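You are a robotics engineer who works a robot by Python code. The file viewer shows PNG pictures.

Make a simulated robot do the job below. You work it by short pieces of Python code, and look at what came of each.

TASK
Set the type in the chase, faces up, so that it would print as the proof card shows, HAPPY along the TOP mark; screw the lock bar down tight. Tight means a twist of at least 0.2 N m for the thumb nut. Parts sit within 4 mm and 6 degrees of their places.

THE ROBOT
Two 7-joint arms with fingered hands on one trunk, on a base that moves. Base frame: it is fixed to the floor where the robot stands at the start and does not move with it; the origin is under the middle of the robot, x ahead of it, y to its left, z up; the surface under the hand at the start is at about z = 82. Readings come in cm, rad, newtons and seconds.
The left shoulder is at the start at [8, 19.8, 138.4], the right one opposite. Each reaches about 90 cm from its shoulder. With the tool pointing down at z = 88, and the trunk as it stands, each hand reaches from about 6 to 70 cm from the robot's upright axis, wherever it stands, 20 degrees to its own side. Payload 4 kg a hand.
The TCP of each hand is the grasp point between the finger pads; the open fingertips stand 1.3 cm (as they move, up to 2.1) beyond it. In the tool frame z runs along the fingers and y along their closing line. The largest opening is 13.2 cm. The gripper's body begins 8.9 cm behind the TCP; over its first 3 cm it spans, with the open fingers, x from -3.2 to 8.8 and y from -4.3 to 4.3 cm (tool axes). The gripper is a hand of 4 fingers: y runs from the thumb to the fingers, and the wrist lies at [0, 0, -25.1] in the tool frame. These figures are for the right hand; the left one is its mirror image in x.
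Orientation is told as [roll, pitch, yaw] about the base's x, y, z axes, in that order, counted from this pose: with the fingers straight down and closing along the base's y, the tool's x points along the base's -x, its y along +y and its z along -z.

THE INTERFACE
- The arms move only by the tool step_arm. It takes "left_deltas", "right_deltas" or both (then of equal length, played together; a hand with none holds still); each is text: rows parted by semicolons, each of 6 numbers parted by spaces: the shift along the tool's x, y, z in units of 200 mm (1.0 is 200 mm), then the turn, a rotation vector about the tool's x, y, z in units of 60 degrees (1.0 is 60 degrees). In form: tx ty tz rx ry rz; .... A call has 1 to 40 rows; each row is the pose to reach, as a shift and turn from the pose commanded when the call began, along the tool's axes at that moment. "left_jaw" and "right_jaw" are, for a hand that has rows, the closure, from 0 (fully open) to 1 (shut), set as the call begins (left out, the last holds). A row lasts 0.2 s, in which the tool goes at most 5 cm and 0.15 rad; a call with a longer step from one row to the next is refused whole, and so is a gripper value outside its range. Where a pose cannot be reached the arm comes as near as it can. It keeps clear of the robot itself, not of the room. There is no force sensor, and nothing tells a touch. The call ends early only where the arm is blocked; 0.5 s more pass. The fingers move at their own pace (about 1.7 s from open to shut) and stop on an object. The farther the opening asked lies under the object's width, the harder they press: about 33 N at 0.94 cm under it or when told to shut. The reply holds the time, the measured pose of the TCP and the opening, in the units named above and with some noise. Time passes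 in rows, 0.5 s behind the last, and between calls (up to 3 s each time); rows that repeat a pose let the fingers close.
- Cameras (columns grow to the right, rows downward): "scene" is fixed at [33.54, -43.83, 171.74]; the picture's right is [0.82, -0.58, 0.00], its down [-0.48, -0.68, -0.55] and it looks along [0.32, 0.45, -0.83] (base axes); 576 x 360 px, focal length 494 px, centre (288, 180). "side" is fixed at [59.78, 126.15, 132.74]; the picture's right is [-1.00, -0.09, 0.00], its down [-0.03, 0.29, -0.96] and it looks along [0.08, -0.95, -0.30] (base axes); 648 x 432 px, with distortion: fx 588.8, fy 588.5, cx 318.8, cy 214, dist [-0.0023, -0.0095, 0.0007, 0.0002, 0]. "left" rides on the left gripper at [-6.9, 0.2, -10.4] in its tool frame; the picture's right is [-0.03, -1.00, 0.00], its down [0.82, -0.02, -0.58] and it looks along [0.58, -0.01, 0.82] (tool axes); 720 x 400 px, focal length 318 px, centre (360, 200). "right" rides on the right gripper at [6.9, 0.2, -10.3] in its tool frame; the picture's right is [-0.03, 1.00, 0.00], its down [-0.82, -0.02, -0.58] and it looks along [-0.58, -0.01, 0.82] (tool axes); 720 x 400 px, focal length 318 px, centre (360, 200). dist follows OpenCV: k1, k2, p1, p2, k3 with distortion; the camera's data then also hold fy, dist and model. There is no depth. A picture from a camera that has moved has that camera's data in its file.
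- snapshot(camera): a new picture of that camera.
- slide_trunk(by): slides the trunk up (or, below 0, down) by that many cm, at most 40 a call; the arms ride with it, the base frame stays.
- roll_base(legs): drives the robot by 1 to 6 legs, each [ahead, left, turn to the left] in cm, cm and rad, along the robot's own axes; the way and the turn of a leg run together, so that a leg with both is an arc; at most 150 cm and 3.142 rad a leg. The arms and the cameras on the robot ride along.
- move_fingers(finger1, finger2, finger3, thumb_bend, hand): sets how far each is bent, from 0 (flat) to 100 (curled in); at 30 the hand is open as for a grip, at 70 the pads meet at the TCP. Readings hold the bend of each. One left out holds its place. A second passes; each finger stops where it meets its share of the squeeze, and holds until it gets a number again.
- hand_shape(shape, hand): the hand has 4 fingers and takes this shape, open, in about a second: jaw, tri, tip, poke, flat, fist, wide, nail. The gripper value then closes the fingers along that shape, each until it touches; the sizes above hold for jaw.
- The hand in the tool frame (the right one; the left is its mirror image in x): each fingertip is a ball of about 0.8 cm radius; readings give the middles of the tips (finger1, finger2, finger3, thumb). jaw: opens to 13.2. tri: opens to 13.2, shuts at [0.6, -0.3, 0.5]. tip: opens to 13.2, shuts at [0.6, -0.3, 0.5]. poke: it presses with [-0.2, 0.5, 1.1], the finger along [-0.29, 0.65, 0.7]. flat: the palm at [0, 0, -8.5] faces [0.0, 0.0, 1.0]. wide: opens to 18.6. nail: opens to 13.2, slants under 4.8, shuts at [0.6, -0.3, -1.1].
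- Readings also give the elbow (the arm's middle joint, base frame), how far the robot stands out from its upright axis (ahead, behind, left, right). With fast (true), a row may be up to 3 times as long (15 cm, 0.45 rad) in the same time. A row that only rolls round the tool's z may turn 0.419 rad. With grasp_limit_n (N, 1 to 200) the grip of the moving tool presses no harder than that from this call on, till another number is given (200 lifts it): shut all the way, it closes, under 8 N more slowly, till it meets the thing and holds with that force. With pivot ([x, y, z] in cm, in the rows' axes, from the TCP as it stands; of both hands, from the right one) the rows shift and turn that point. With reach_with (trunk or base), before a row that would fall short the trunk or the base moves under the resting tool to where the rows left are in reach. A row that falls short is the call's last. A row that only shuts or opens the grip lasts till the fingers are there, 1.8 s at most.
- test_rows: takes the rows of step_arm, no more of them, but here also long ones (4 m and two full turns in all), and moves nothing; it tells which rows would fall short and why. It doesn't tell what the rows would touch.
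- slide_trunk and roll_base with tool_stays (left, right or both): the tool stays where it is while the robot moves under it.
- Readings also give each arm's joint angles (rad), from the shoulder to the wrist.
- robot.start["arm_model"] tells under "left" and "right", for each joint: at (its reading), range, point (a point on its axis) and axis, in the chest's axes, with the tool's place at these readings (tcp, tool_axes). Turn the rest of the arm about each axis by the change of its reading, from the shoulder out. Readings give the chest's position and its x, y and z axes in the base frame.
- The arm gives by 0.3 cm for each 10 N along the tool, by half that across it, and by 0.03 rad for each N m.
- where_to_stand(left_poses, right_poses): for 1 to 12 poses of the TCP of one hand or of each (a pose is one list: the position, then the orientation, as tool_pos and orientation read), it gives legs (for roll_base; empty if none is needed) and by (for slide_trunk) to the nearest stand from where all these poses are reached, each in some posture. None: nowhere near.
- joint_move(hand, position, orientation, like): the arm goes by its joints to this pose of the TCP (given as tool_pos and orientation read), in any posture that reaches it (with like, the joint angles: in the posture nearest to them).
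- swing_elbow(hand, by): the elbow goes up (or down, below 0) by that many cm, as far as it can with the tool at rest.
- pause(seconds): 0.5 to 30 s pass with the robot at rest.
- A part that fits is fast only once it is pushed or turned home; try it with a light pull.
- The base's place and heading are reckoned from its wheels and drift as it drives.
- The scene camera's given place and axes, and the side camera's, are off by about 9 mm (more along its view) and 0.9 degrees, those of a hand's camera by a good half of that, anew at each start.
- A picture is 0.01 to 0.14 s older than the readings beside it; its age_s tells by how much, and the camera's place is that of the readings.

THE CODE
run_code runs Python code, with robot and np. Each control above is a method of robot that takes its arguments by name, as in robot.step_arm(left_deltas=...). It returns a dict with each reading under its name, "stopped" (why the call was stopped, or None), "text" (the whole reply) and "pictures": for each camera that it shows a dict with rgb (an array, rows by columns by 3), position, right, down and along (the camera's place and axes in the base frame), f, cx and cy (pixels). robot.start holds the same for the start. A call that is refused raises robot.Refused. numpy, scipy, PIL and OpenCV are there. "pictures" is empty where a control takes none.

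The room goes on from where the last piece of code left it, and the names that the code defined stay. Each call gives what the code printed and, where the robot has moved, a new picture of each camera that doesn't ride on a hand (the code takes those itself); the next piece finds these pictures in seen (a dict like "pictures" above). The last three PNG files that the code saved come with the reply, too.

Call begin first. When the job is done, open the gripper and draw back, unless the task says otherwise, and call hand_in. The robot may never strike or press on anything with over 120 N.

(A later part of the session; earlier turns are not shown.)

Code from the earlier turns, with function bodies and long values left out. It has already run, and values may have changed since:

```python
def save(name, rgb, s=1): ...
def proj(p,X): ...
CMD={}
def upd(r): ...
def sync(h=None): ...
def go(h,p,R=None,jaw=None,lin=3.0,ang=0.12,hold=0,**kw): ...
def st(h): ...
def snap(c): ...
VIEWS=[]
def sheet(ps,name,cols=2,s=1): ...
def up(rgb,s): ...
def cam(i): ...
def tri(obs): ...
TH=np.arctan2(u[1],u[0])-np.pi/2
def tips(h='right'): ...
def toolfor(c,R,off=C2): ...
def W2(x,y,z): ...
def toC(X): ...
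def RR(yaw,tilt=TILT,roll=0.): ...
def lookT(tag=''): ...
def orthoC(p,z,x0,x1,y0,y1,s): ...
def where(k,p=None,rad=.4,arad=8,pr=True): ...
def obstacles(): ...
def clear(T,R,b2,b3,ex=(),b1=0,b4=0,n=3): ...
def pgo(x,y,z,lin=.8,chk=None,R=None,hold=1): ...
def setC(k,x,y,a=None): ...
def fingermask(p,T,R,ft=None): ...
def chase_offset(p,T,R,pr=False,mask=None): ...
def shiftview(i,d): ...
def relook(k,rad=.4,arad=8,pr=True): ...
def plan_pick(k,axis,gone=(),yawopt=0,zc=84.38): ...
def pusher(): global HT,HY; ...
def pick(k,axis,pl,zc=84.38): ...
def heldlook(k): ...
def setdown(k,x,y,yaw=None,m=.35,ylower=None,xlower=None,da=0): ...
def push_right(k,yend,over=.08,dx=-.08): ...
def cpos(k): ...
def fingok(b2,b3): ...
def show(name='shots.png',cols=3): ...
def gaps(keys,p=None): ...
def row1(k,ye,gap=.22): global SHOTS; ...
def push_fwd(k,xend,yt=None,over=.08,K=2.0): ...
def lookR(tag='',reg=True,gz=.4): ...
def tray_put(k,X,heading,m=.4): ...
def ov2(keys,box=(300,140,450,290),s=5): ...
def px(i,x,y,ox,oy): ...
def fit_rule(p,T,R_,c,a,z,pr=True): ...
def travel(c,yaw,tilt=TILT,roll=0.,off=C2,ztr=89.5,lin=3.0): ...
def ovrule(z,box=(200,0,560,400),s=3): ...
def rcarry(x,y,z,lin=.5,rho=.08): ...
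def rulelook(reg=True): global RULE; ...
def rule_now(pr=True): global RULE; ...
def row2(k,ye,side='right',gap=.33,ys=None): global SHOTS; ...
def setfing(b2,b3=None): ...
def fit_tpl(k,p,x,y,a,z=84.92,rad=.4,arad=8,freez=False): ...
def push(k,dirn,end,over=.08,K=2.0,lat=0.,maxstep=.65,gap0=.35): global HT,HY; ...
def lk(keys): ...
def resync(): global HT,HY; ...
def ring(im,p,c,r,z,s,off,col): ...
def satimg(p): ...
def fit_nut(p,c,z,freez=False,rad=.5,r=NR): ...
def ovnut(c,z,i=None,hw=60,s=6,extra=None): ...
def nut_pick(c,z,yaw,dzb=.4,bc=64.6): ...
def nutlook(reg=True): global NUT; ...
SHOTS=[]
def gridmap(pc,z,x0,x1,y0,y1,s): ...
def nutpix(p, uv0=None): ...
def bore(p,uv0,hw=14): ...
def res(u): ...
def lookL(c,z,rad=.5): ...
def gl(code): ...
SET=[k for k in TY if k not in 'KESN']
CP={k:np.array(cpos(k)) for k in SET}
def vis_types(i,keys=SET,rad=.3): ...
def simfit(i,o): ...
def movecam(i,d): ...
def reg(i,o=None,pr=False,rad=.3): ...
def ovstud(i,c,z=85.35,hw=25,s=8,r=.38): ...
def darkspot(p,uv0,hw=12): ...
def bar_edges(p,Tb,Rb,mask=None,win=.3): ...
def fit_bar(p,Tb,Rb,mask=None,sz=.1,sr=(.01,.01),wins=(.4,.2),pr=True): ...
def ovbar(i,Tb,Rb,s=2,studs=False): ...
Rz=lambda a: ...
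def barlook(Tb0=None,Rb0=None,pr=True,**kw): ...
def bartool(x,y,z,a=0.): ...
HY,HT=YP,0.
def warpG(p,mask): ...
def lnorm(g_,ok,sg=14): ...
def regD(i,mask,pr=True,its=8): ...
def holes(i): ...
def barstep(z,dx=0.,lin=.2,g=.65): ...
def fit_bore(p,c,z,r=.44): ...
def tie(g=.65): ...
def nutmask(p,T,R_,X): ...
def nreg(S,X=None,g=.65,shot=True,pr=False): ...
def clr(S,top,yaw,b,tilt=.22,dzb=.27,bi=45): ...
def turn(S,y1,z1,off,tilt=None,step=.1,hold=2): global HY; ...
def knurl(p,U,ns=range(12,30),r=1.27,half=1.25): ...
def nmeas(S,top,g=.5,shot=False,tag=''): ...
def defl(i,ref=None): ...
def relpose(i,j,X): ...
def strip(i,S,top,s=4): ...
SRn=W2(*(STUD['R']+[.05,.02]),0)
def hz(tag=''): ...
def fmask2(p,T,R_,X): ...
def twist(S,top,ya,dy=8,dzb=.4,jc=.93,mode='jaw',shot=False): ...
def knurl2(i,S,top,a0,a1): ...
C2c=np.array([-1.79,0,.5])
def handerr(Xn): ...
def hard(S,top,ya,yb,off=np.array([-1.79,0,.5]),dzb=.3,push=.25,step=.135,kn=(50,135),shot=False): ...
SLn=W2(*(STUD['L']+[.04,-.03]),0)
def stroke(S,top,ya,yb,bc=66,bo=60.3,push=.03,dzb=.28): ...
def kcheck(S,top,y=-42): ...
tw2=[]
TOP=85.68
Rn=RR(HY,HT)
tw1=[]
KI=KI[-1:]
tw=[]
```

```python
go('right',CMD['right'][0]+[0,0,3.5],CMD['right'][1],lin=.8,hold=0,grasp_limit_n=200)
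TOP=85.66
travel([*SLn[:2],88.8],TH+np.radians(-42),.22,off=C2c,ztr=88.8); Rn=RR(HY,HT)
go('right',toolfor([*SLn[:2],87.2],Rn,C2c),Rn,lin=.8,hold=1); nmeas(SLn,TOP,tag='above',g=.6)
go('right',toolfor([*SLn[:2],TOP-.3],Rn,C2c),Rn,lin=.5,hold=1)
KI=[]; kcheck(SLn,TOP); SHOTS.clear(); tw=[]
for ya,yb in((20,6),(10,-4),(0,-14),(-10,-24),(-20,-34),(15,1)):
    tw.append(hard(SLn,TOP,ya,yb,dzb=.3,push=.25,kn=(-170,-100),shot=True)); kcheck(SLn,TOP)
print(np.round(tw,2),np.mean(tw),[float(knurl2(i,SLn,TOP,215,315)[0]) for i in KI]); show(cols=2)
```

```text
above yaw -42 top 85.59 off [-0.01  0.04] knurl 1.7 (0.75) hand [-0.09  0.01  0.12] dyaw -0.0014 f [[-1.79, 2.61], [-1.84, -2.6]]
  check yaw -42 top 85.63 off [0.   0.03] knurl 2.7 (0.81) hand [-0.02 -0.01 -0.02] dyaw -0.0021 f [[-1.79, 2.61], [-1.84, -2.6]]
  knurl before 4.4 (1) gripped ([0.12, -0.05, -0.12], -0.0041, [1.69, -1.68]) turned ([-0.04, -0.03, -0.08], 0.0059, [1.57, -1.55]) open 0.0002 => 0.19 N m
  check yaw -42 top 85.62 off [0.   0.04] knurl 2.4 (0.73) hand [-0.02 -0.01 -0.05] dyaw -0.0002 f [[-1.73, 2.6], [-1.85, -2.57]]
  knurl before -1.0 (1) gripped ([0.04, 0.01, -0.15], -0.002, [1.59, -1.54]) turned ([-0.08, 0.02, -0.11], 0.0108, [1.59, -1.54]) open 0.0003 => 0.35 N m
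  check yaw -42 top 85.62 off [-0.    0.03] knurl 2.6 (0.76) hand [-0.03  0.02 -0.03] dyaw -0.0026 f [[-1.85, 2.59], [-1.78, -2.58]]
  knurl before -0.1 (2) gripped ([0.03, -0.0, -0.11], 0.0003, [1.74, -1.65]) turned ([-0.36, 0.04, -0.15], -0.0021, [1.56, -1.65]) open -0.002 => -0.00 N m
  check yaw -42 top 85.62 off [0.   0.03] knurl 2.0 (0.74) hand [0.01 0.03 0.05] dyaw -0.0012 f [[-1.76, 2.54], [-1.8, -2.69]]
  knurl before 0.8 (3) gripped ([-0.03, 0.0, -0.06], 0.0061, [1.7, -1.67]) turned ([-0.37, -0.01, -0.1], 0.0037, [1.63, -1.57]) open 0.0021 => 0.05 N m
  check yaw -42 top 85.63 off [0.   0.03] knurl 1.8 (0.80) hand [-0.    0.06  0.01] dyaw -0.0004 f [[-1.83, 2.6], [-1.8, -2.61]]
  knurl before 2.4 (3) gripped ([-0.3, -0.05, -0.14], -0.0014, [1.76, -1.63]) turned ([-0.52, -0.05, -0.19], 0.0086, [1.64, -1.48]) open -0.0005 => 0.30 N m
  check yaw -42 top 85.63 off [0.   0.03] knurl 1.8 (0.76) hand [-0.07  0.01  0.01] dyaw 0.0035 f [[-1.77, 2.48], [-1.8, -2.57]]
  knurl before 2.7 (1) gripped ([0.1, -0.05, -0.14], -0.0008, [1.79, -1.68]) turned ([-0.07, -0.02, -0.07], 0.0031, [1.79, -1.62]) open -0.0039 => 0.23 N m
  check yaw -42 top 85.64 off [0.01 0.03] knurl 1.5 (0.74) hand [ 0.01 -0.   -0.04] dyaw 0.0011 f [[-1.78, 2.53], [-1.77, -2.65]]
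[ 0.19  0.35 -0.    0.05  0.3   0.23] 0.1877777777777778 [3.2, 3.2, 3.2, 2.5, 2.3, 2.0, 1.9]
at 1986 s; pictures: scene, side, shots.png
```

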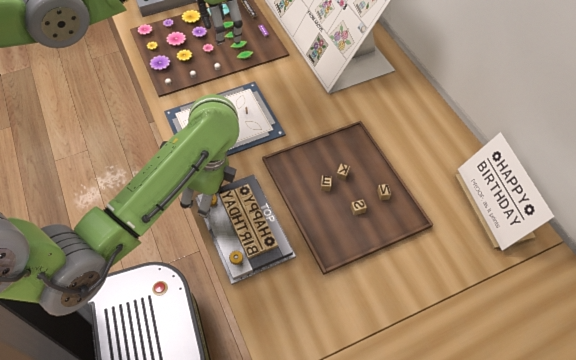

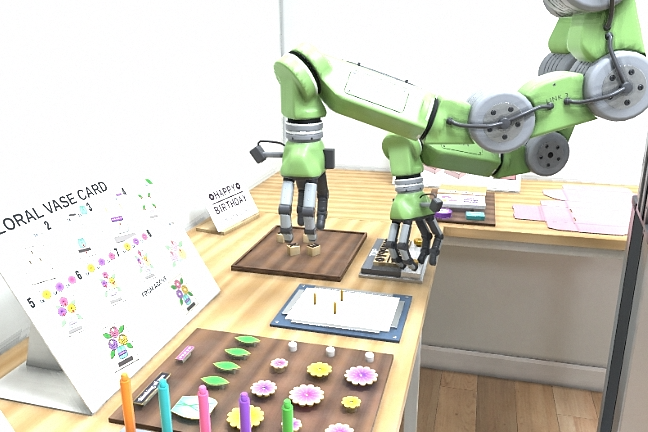

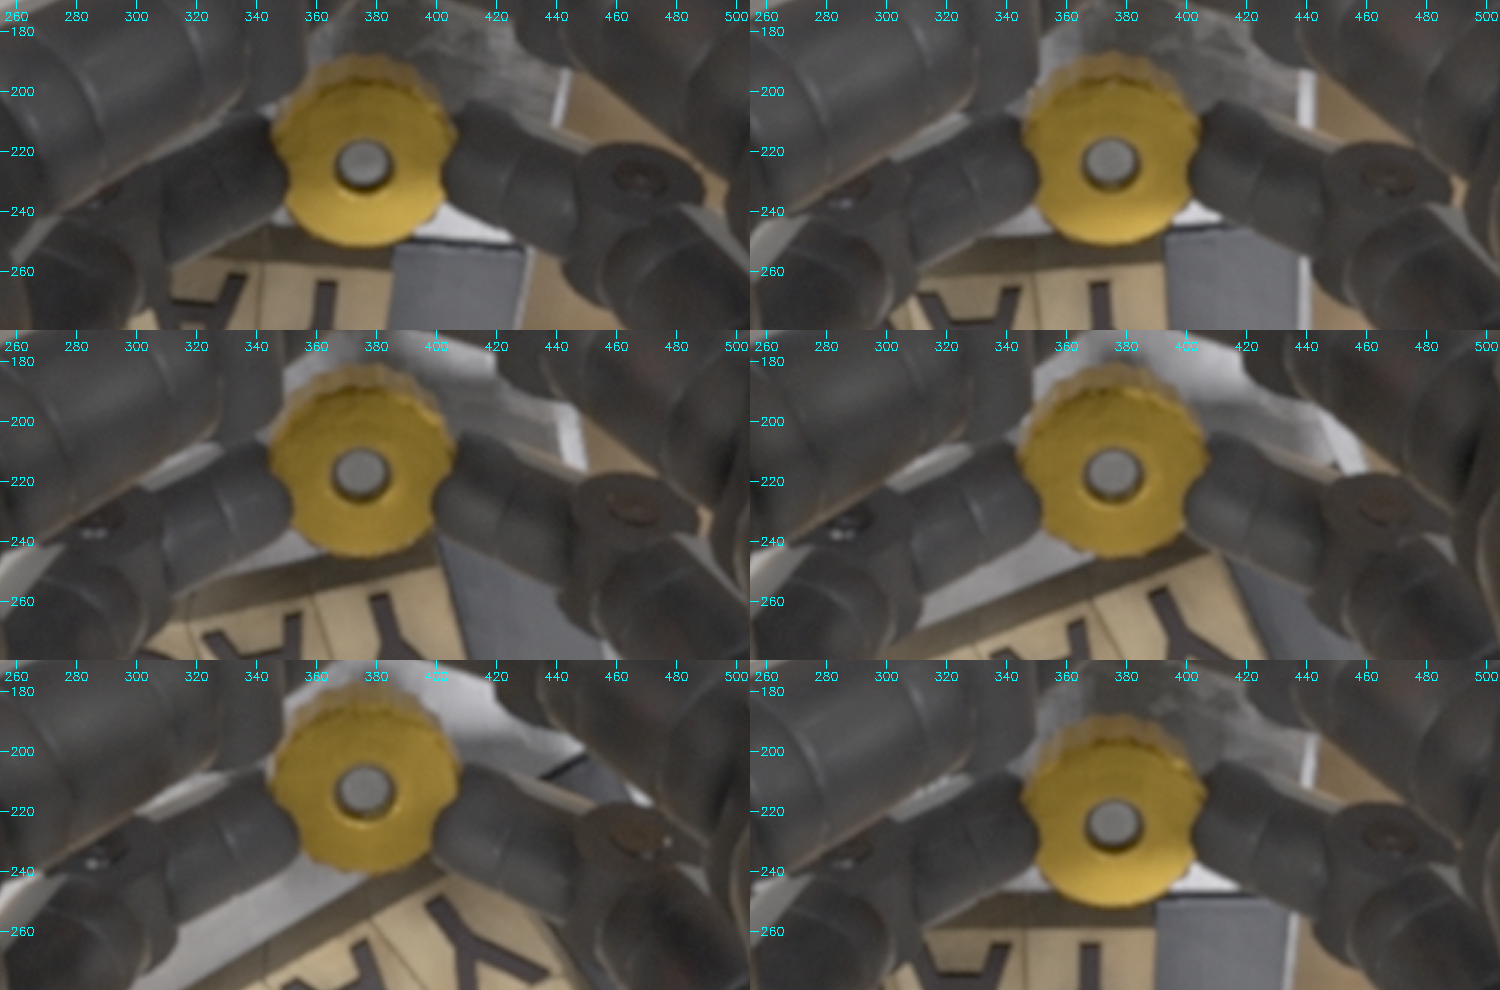

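```python
go('right',CMD['right'][0]+[0,0,4],CMD['right'][1],lin=.8,hold=0); go('right',*CMD['right'],jaw=0.,hold=6)
FV=[]
for c,yaw in [((-7,0,93),TH+np.pi),((-9,0,92),TH+np.pi),((-5,-2,93),TH+np.pi/2)]:
    travel(W2(*c),yaw,.22,ztr=91); upd(robot.pause(seconds=.5)); lookT('final'); i=len(VIEWS)-1; FV.append(i)
    m_=fingermask(cam(i),*VIEWS[i]['tool']); regD(i,m_)
i=FV[0]; o=vis_types(i); print({k:np.round(o[k]-CP[k],2).tolist() for k in o})
for k in SET: where(k,cam(i),rad=.2,arad=4)
m_=fingermask(cam(FV[1]),*VIEWS[FV[1]]['tool'])
for nm,S in(('R',SRn),('L',SLn)):
    ob=[]
    for i in FV:
        u,s=fit_nut(cam(i),S,85.65,rad=.24); ob.append((cam(i),proj(cam(i),[*u,85.65])))
    X_,e_=tri(ob); print('nut',nm,np.round(toC(X_),2),e_)
save('a.png',orthoC(cam(FV[0]),84.95,-13,4,-12,12,55)); save('b.png',VIEWS[FV[2]]['rgb'],2); save('c.png',up(snap('side')['rgb'],8)[1700:2350,2750:3700])
```

```text
regD n 56625 ncc 0.99 [-0.05 -0.09  0.06] [0.0035 0.004  0.0029]
  regD n 56608 ncc 0.99 [ 0.12 -0.07  0.  ] [0.0034 0.0037 0.0019]
  regD n 56625 ncc 0.99 [ 0.08 -0.06 -0.03] [ 0.0045 -0.0009  0.0018]
{'D': [-0.02, -0.02], 'Y1': [0.03, 0.04], 'P1': [0.0, -0.02], 'R': [0.0, 0.03], 'F1': [0.0, 0.03], 'Y2': [0.0, 0.01], 'I': [-0.04, -0.01], 'P2': [-0.0, -0.01], 'H1': [-0.02, 0.01], 'A1': [-0.03, -0.01], 'F2': [0.01, -0.02], 'T': [-0.03, 0.04], 'H2': [0.01, -0.03], 'B': [-0.01, -0.04], 'A2': [0.01, -0.02]}
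  D at x -5.00 y 2.70 ang 0.7 score 0.99
  Y1 at x -4.99 y 6.71 ang 0.5 score 0.98
  P1 at x -1.25 y -0.11 ang 0.7 score 0.98
  R at x -4.97 y -3.43 ang 0.2 score 0.98
  F1 at x -1.26 y 6.31 ang 0.5 score 0.99
  Y2 at x -1.26 y 3.97 ang 0.3 score 0.99
  I at x -5.06 y -5.06 ang -1.2 score 0.98
  P2 at x -1.24 y 1.96 ang 0.2 score 0.99
  H1 at x -5.00 y 0.58 ang 0.1 score 0.98
  A1 at x -5.03 y 4.72 ang 0.2 score 0.98
  F2 at x -1.26 y -6.41 ang 0.5 score 0.98
  T at x -5.00 y -1.43 ang 0.4 score 0.98
  H2 at x -1.24 y -4.10 ang 1.1 score 0.99
  B at x -4.99 y -6.72 ang -1.1 score 0.95
  A2 at x -1.25 y -2.10 ang 0.3 score 0.98
nut R [-8.31 -6.97 85.83] [0.2 0.4 0.6]
nut L [-8.39  7.05 85.48] [0.2 0.5 0.4]
at 2002 s; pictures: scene, side, a.png, b.png, c.png
```

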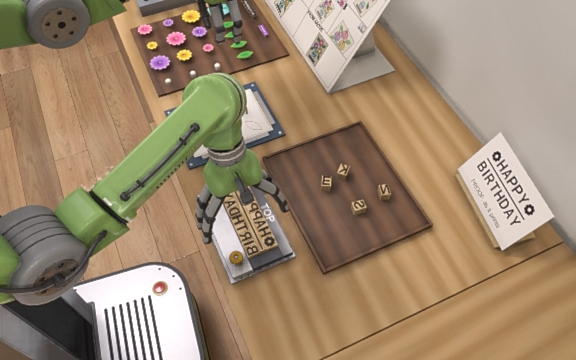

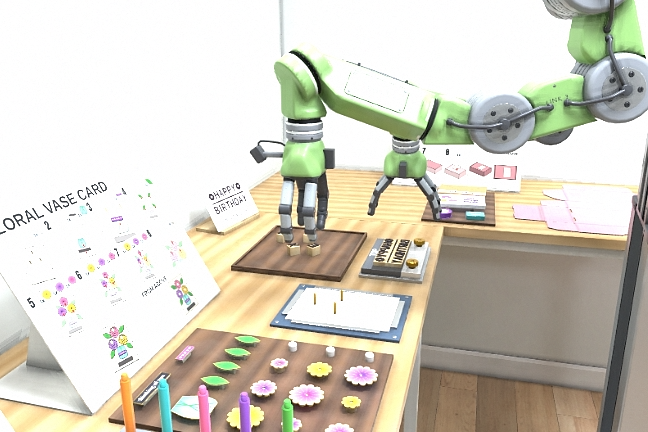

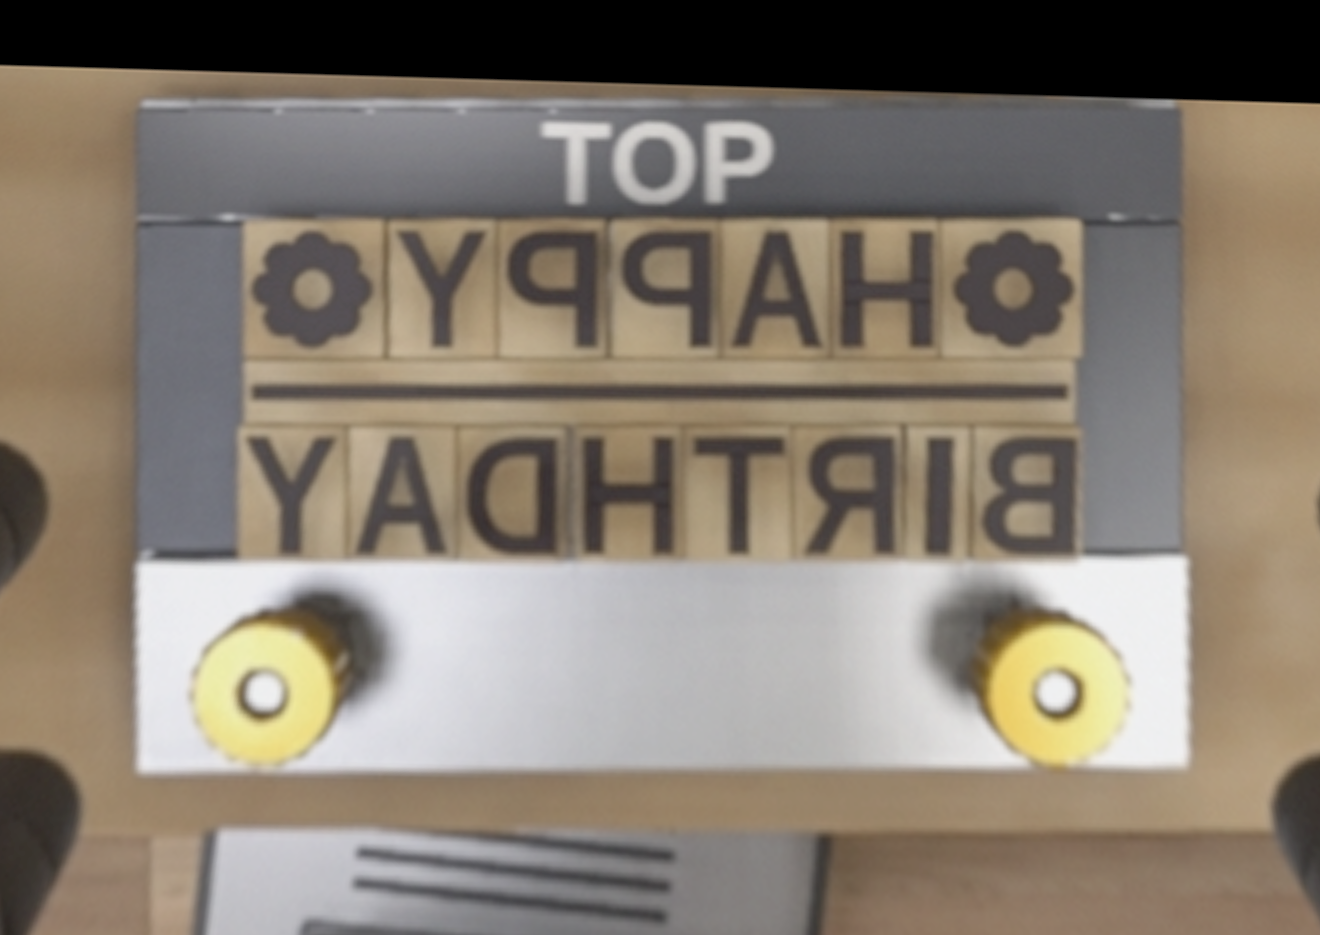

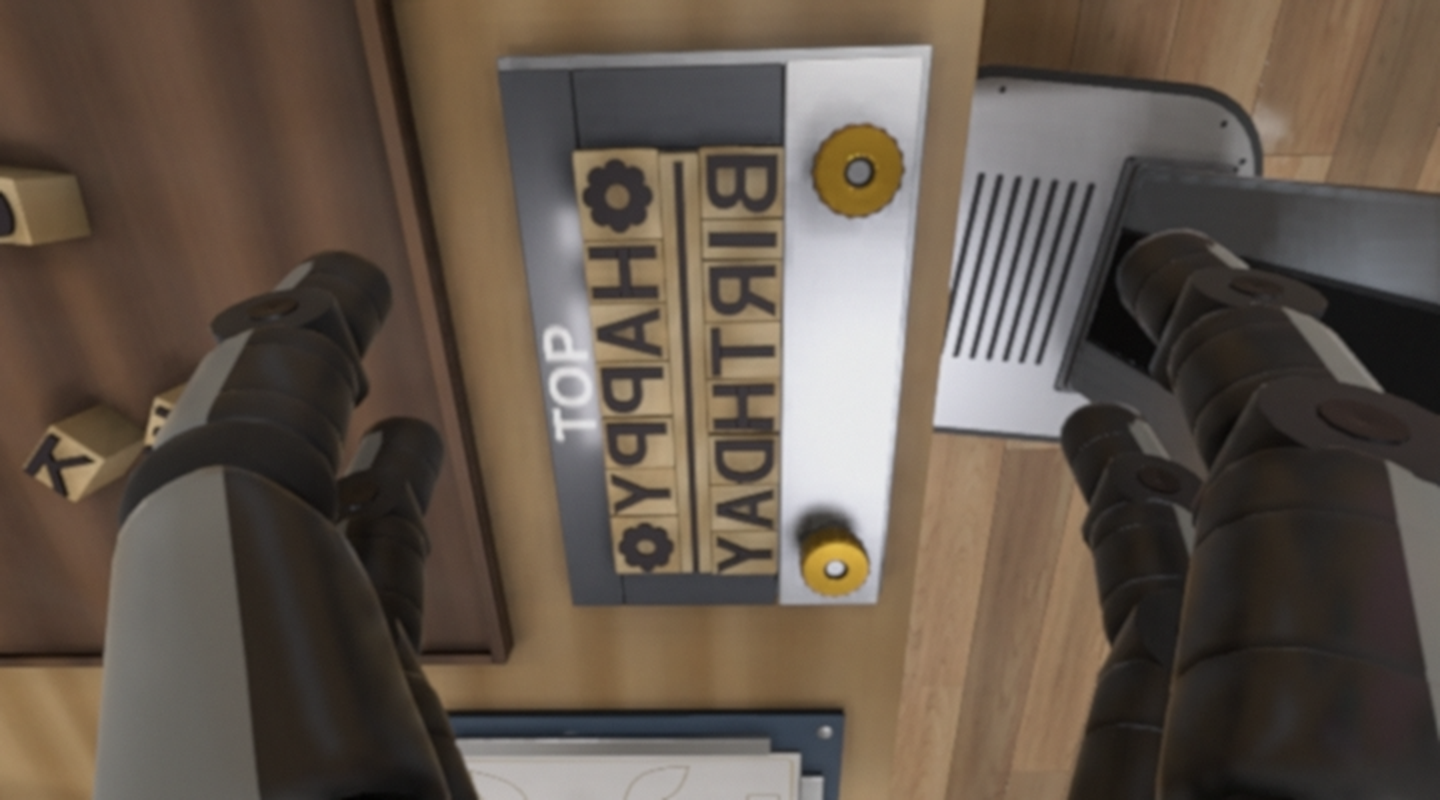

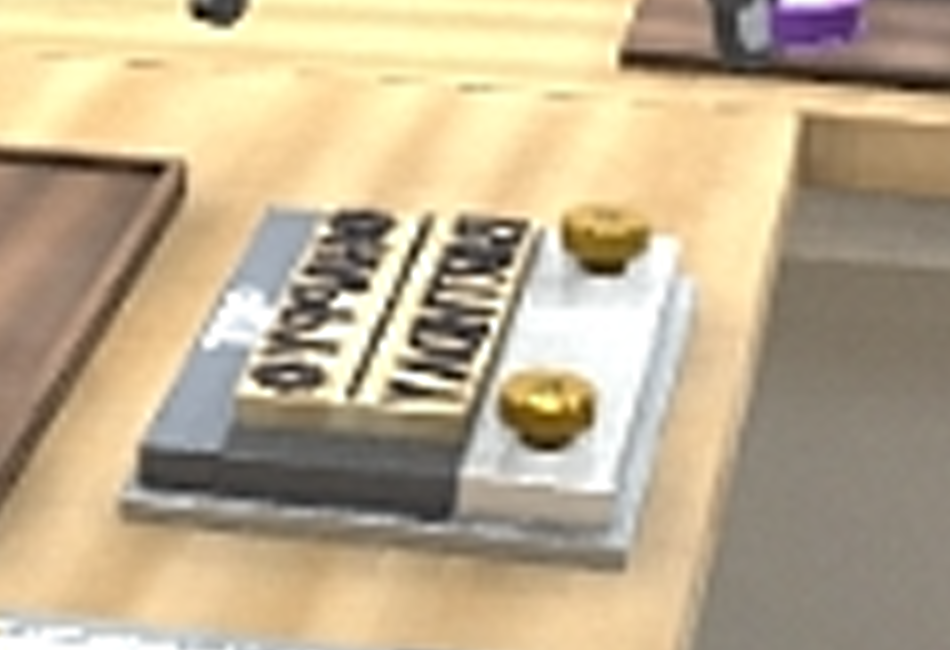

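```python
travel([57,-28,104],2.4,.1,ztr=100)
upd(robot.hand_shape(shape='jaw',hand='left')); upd(robot.pause(seconds=2)); sync('left'); st('left'); st('right')
P0=robot.start['pictures']; a,b=snap('scene')['rgb'],snap('side')['rgb']
sheet([P0['scene']['rgb'],a],'a.png',1,2.2); sheet([P0['side']['rgb'],b],'b.png',1,1.9)
im=orthoC(cam(FV[0]),84.95,-7,1,-8.5,8.5,45)[:,::-1].copy(); save('c.png',im)
```

```text
left pos [71.01, 32.38, 101.49] ori [-0.011, 0.002, -0.141] w 13.12 cmd [ 71.01  32.38 101.49] [-0.011  0.002 -0.141] q [0.311, -0.333, 1.396, 0.853, 0.977, -2.475, 2.381] elbow [40.78, 32.11, 119.53] t 2008.4
right pos [58.09, -29.31, 104.62] ori [-0.005, 0.102, 2.4] w 12.95 cmd [ 58.28 -29.18 104.68] [0.  0.1 2.4] q [0.234, -0.227, 1.473, 0.684, 2.278, 2.309, -2.208] elbow [30.09, -12.62, 122.27] t 2008.4
at 2008 s; pictures: scene, side, a.png, b.png, c.png
```

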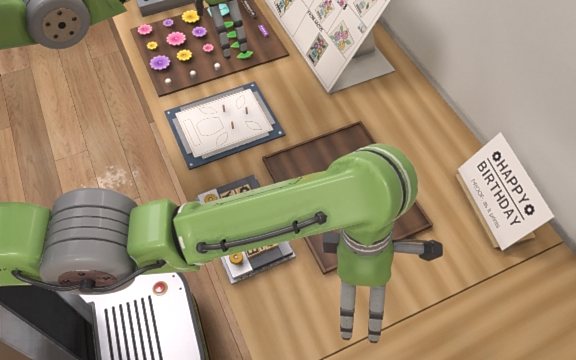

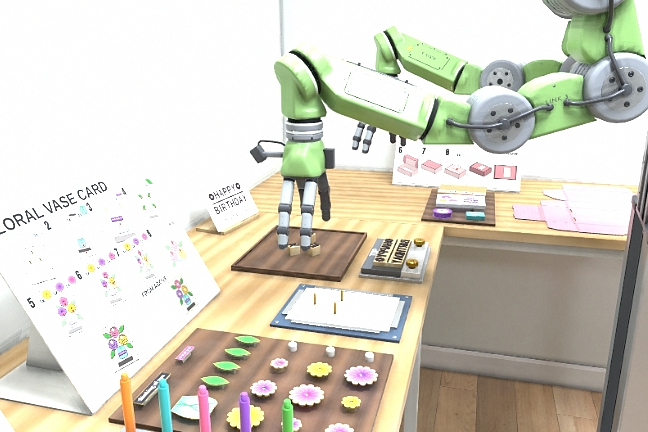

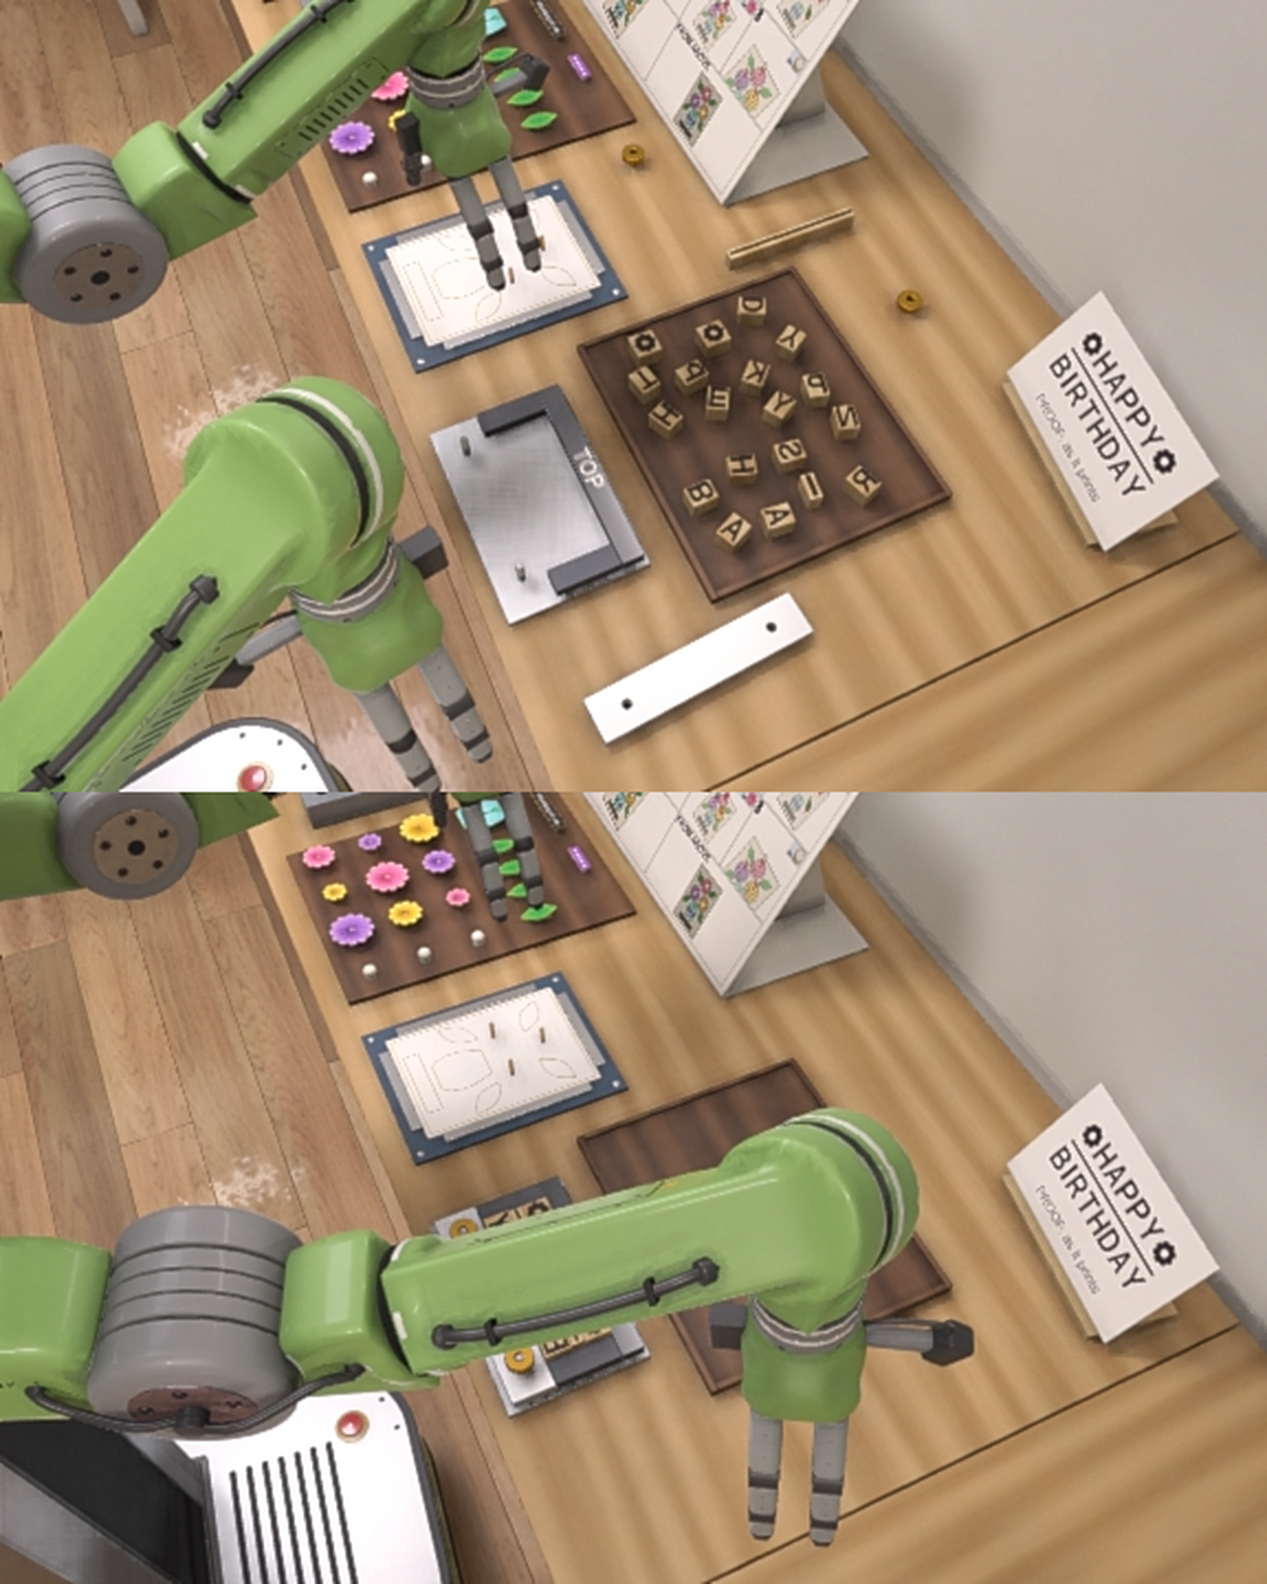

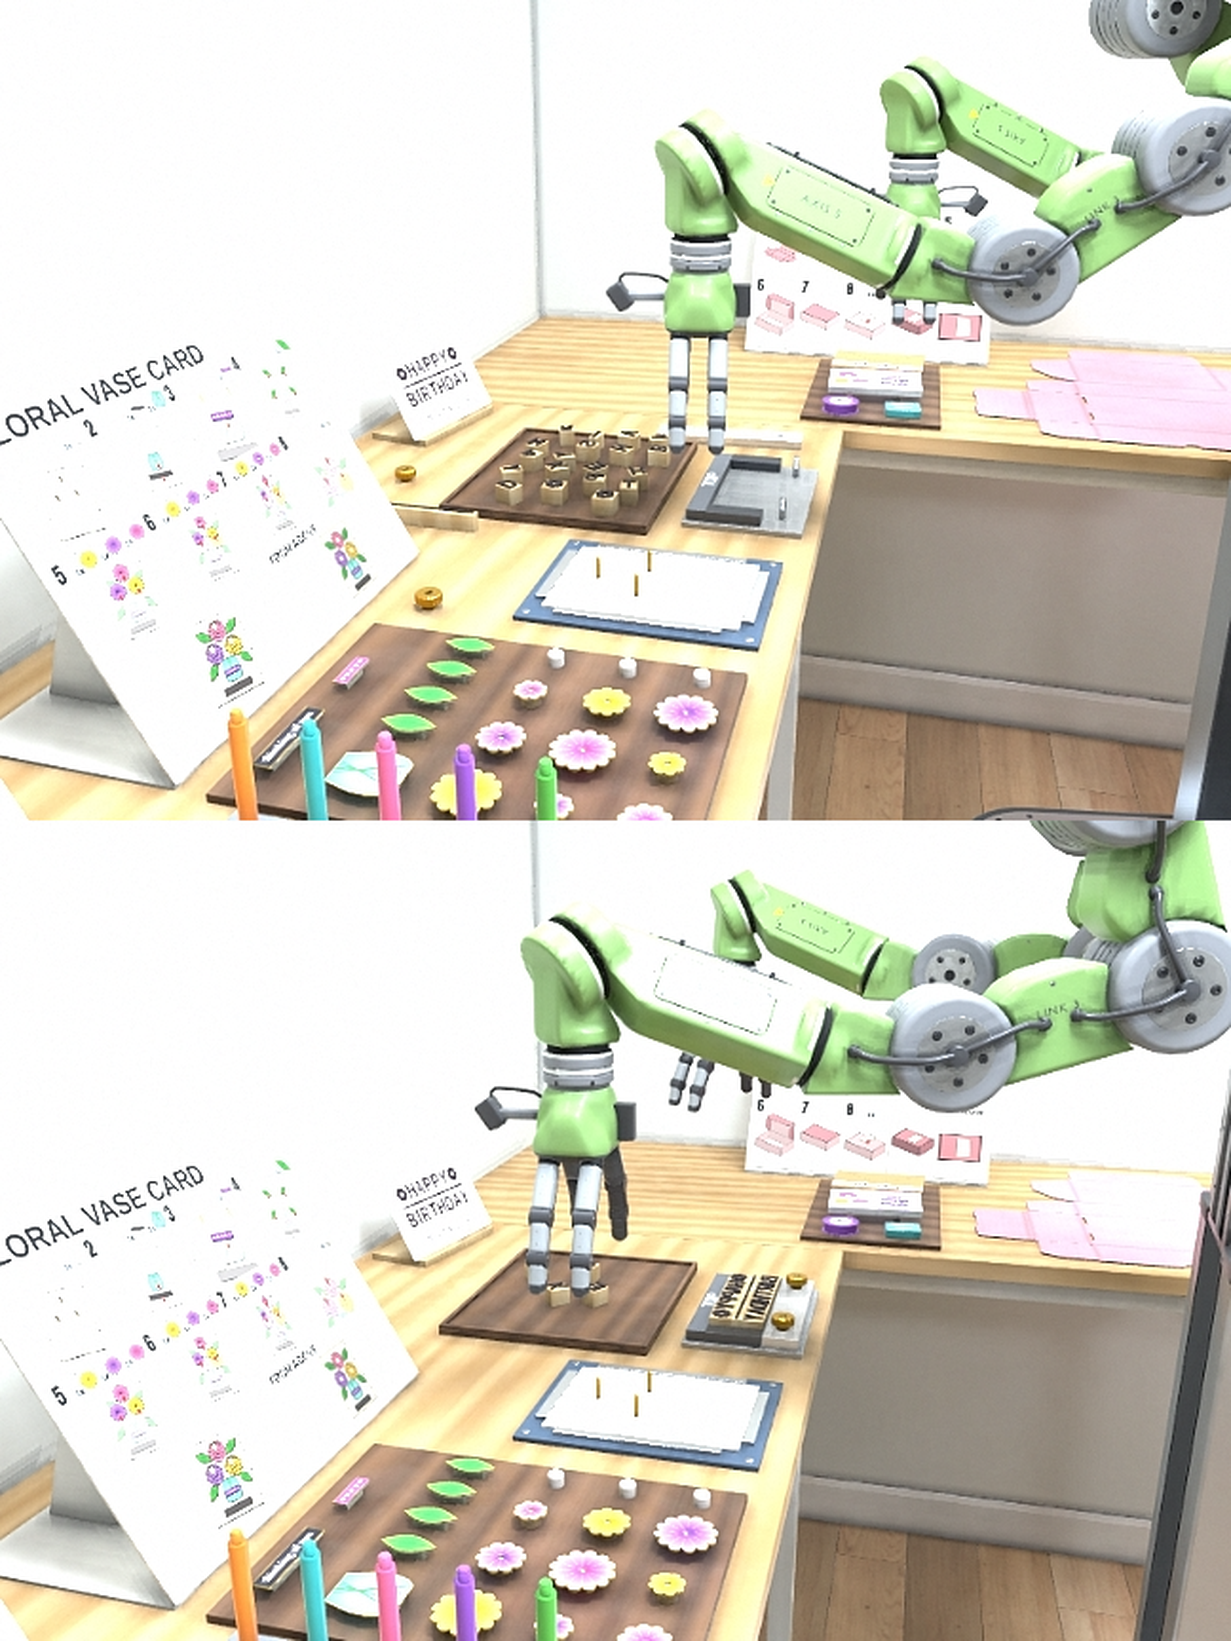

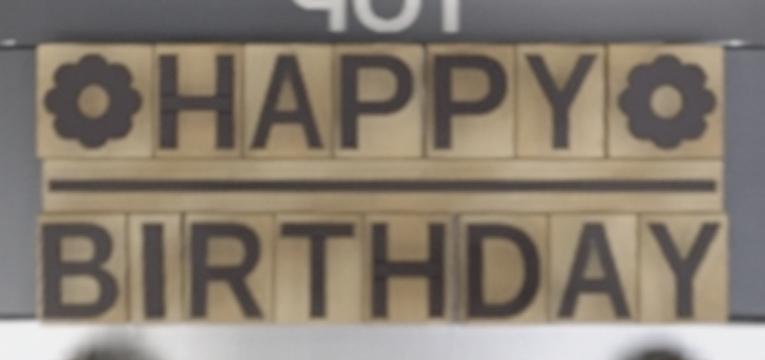

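Request:
hand_in()

```text
Handed in.
```

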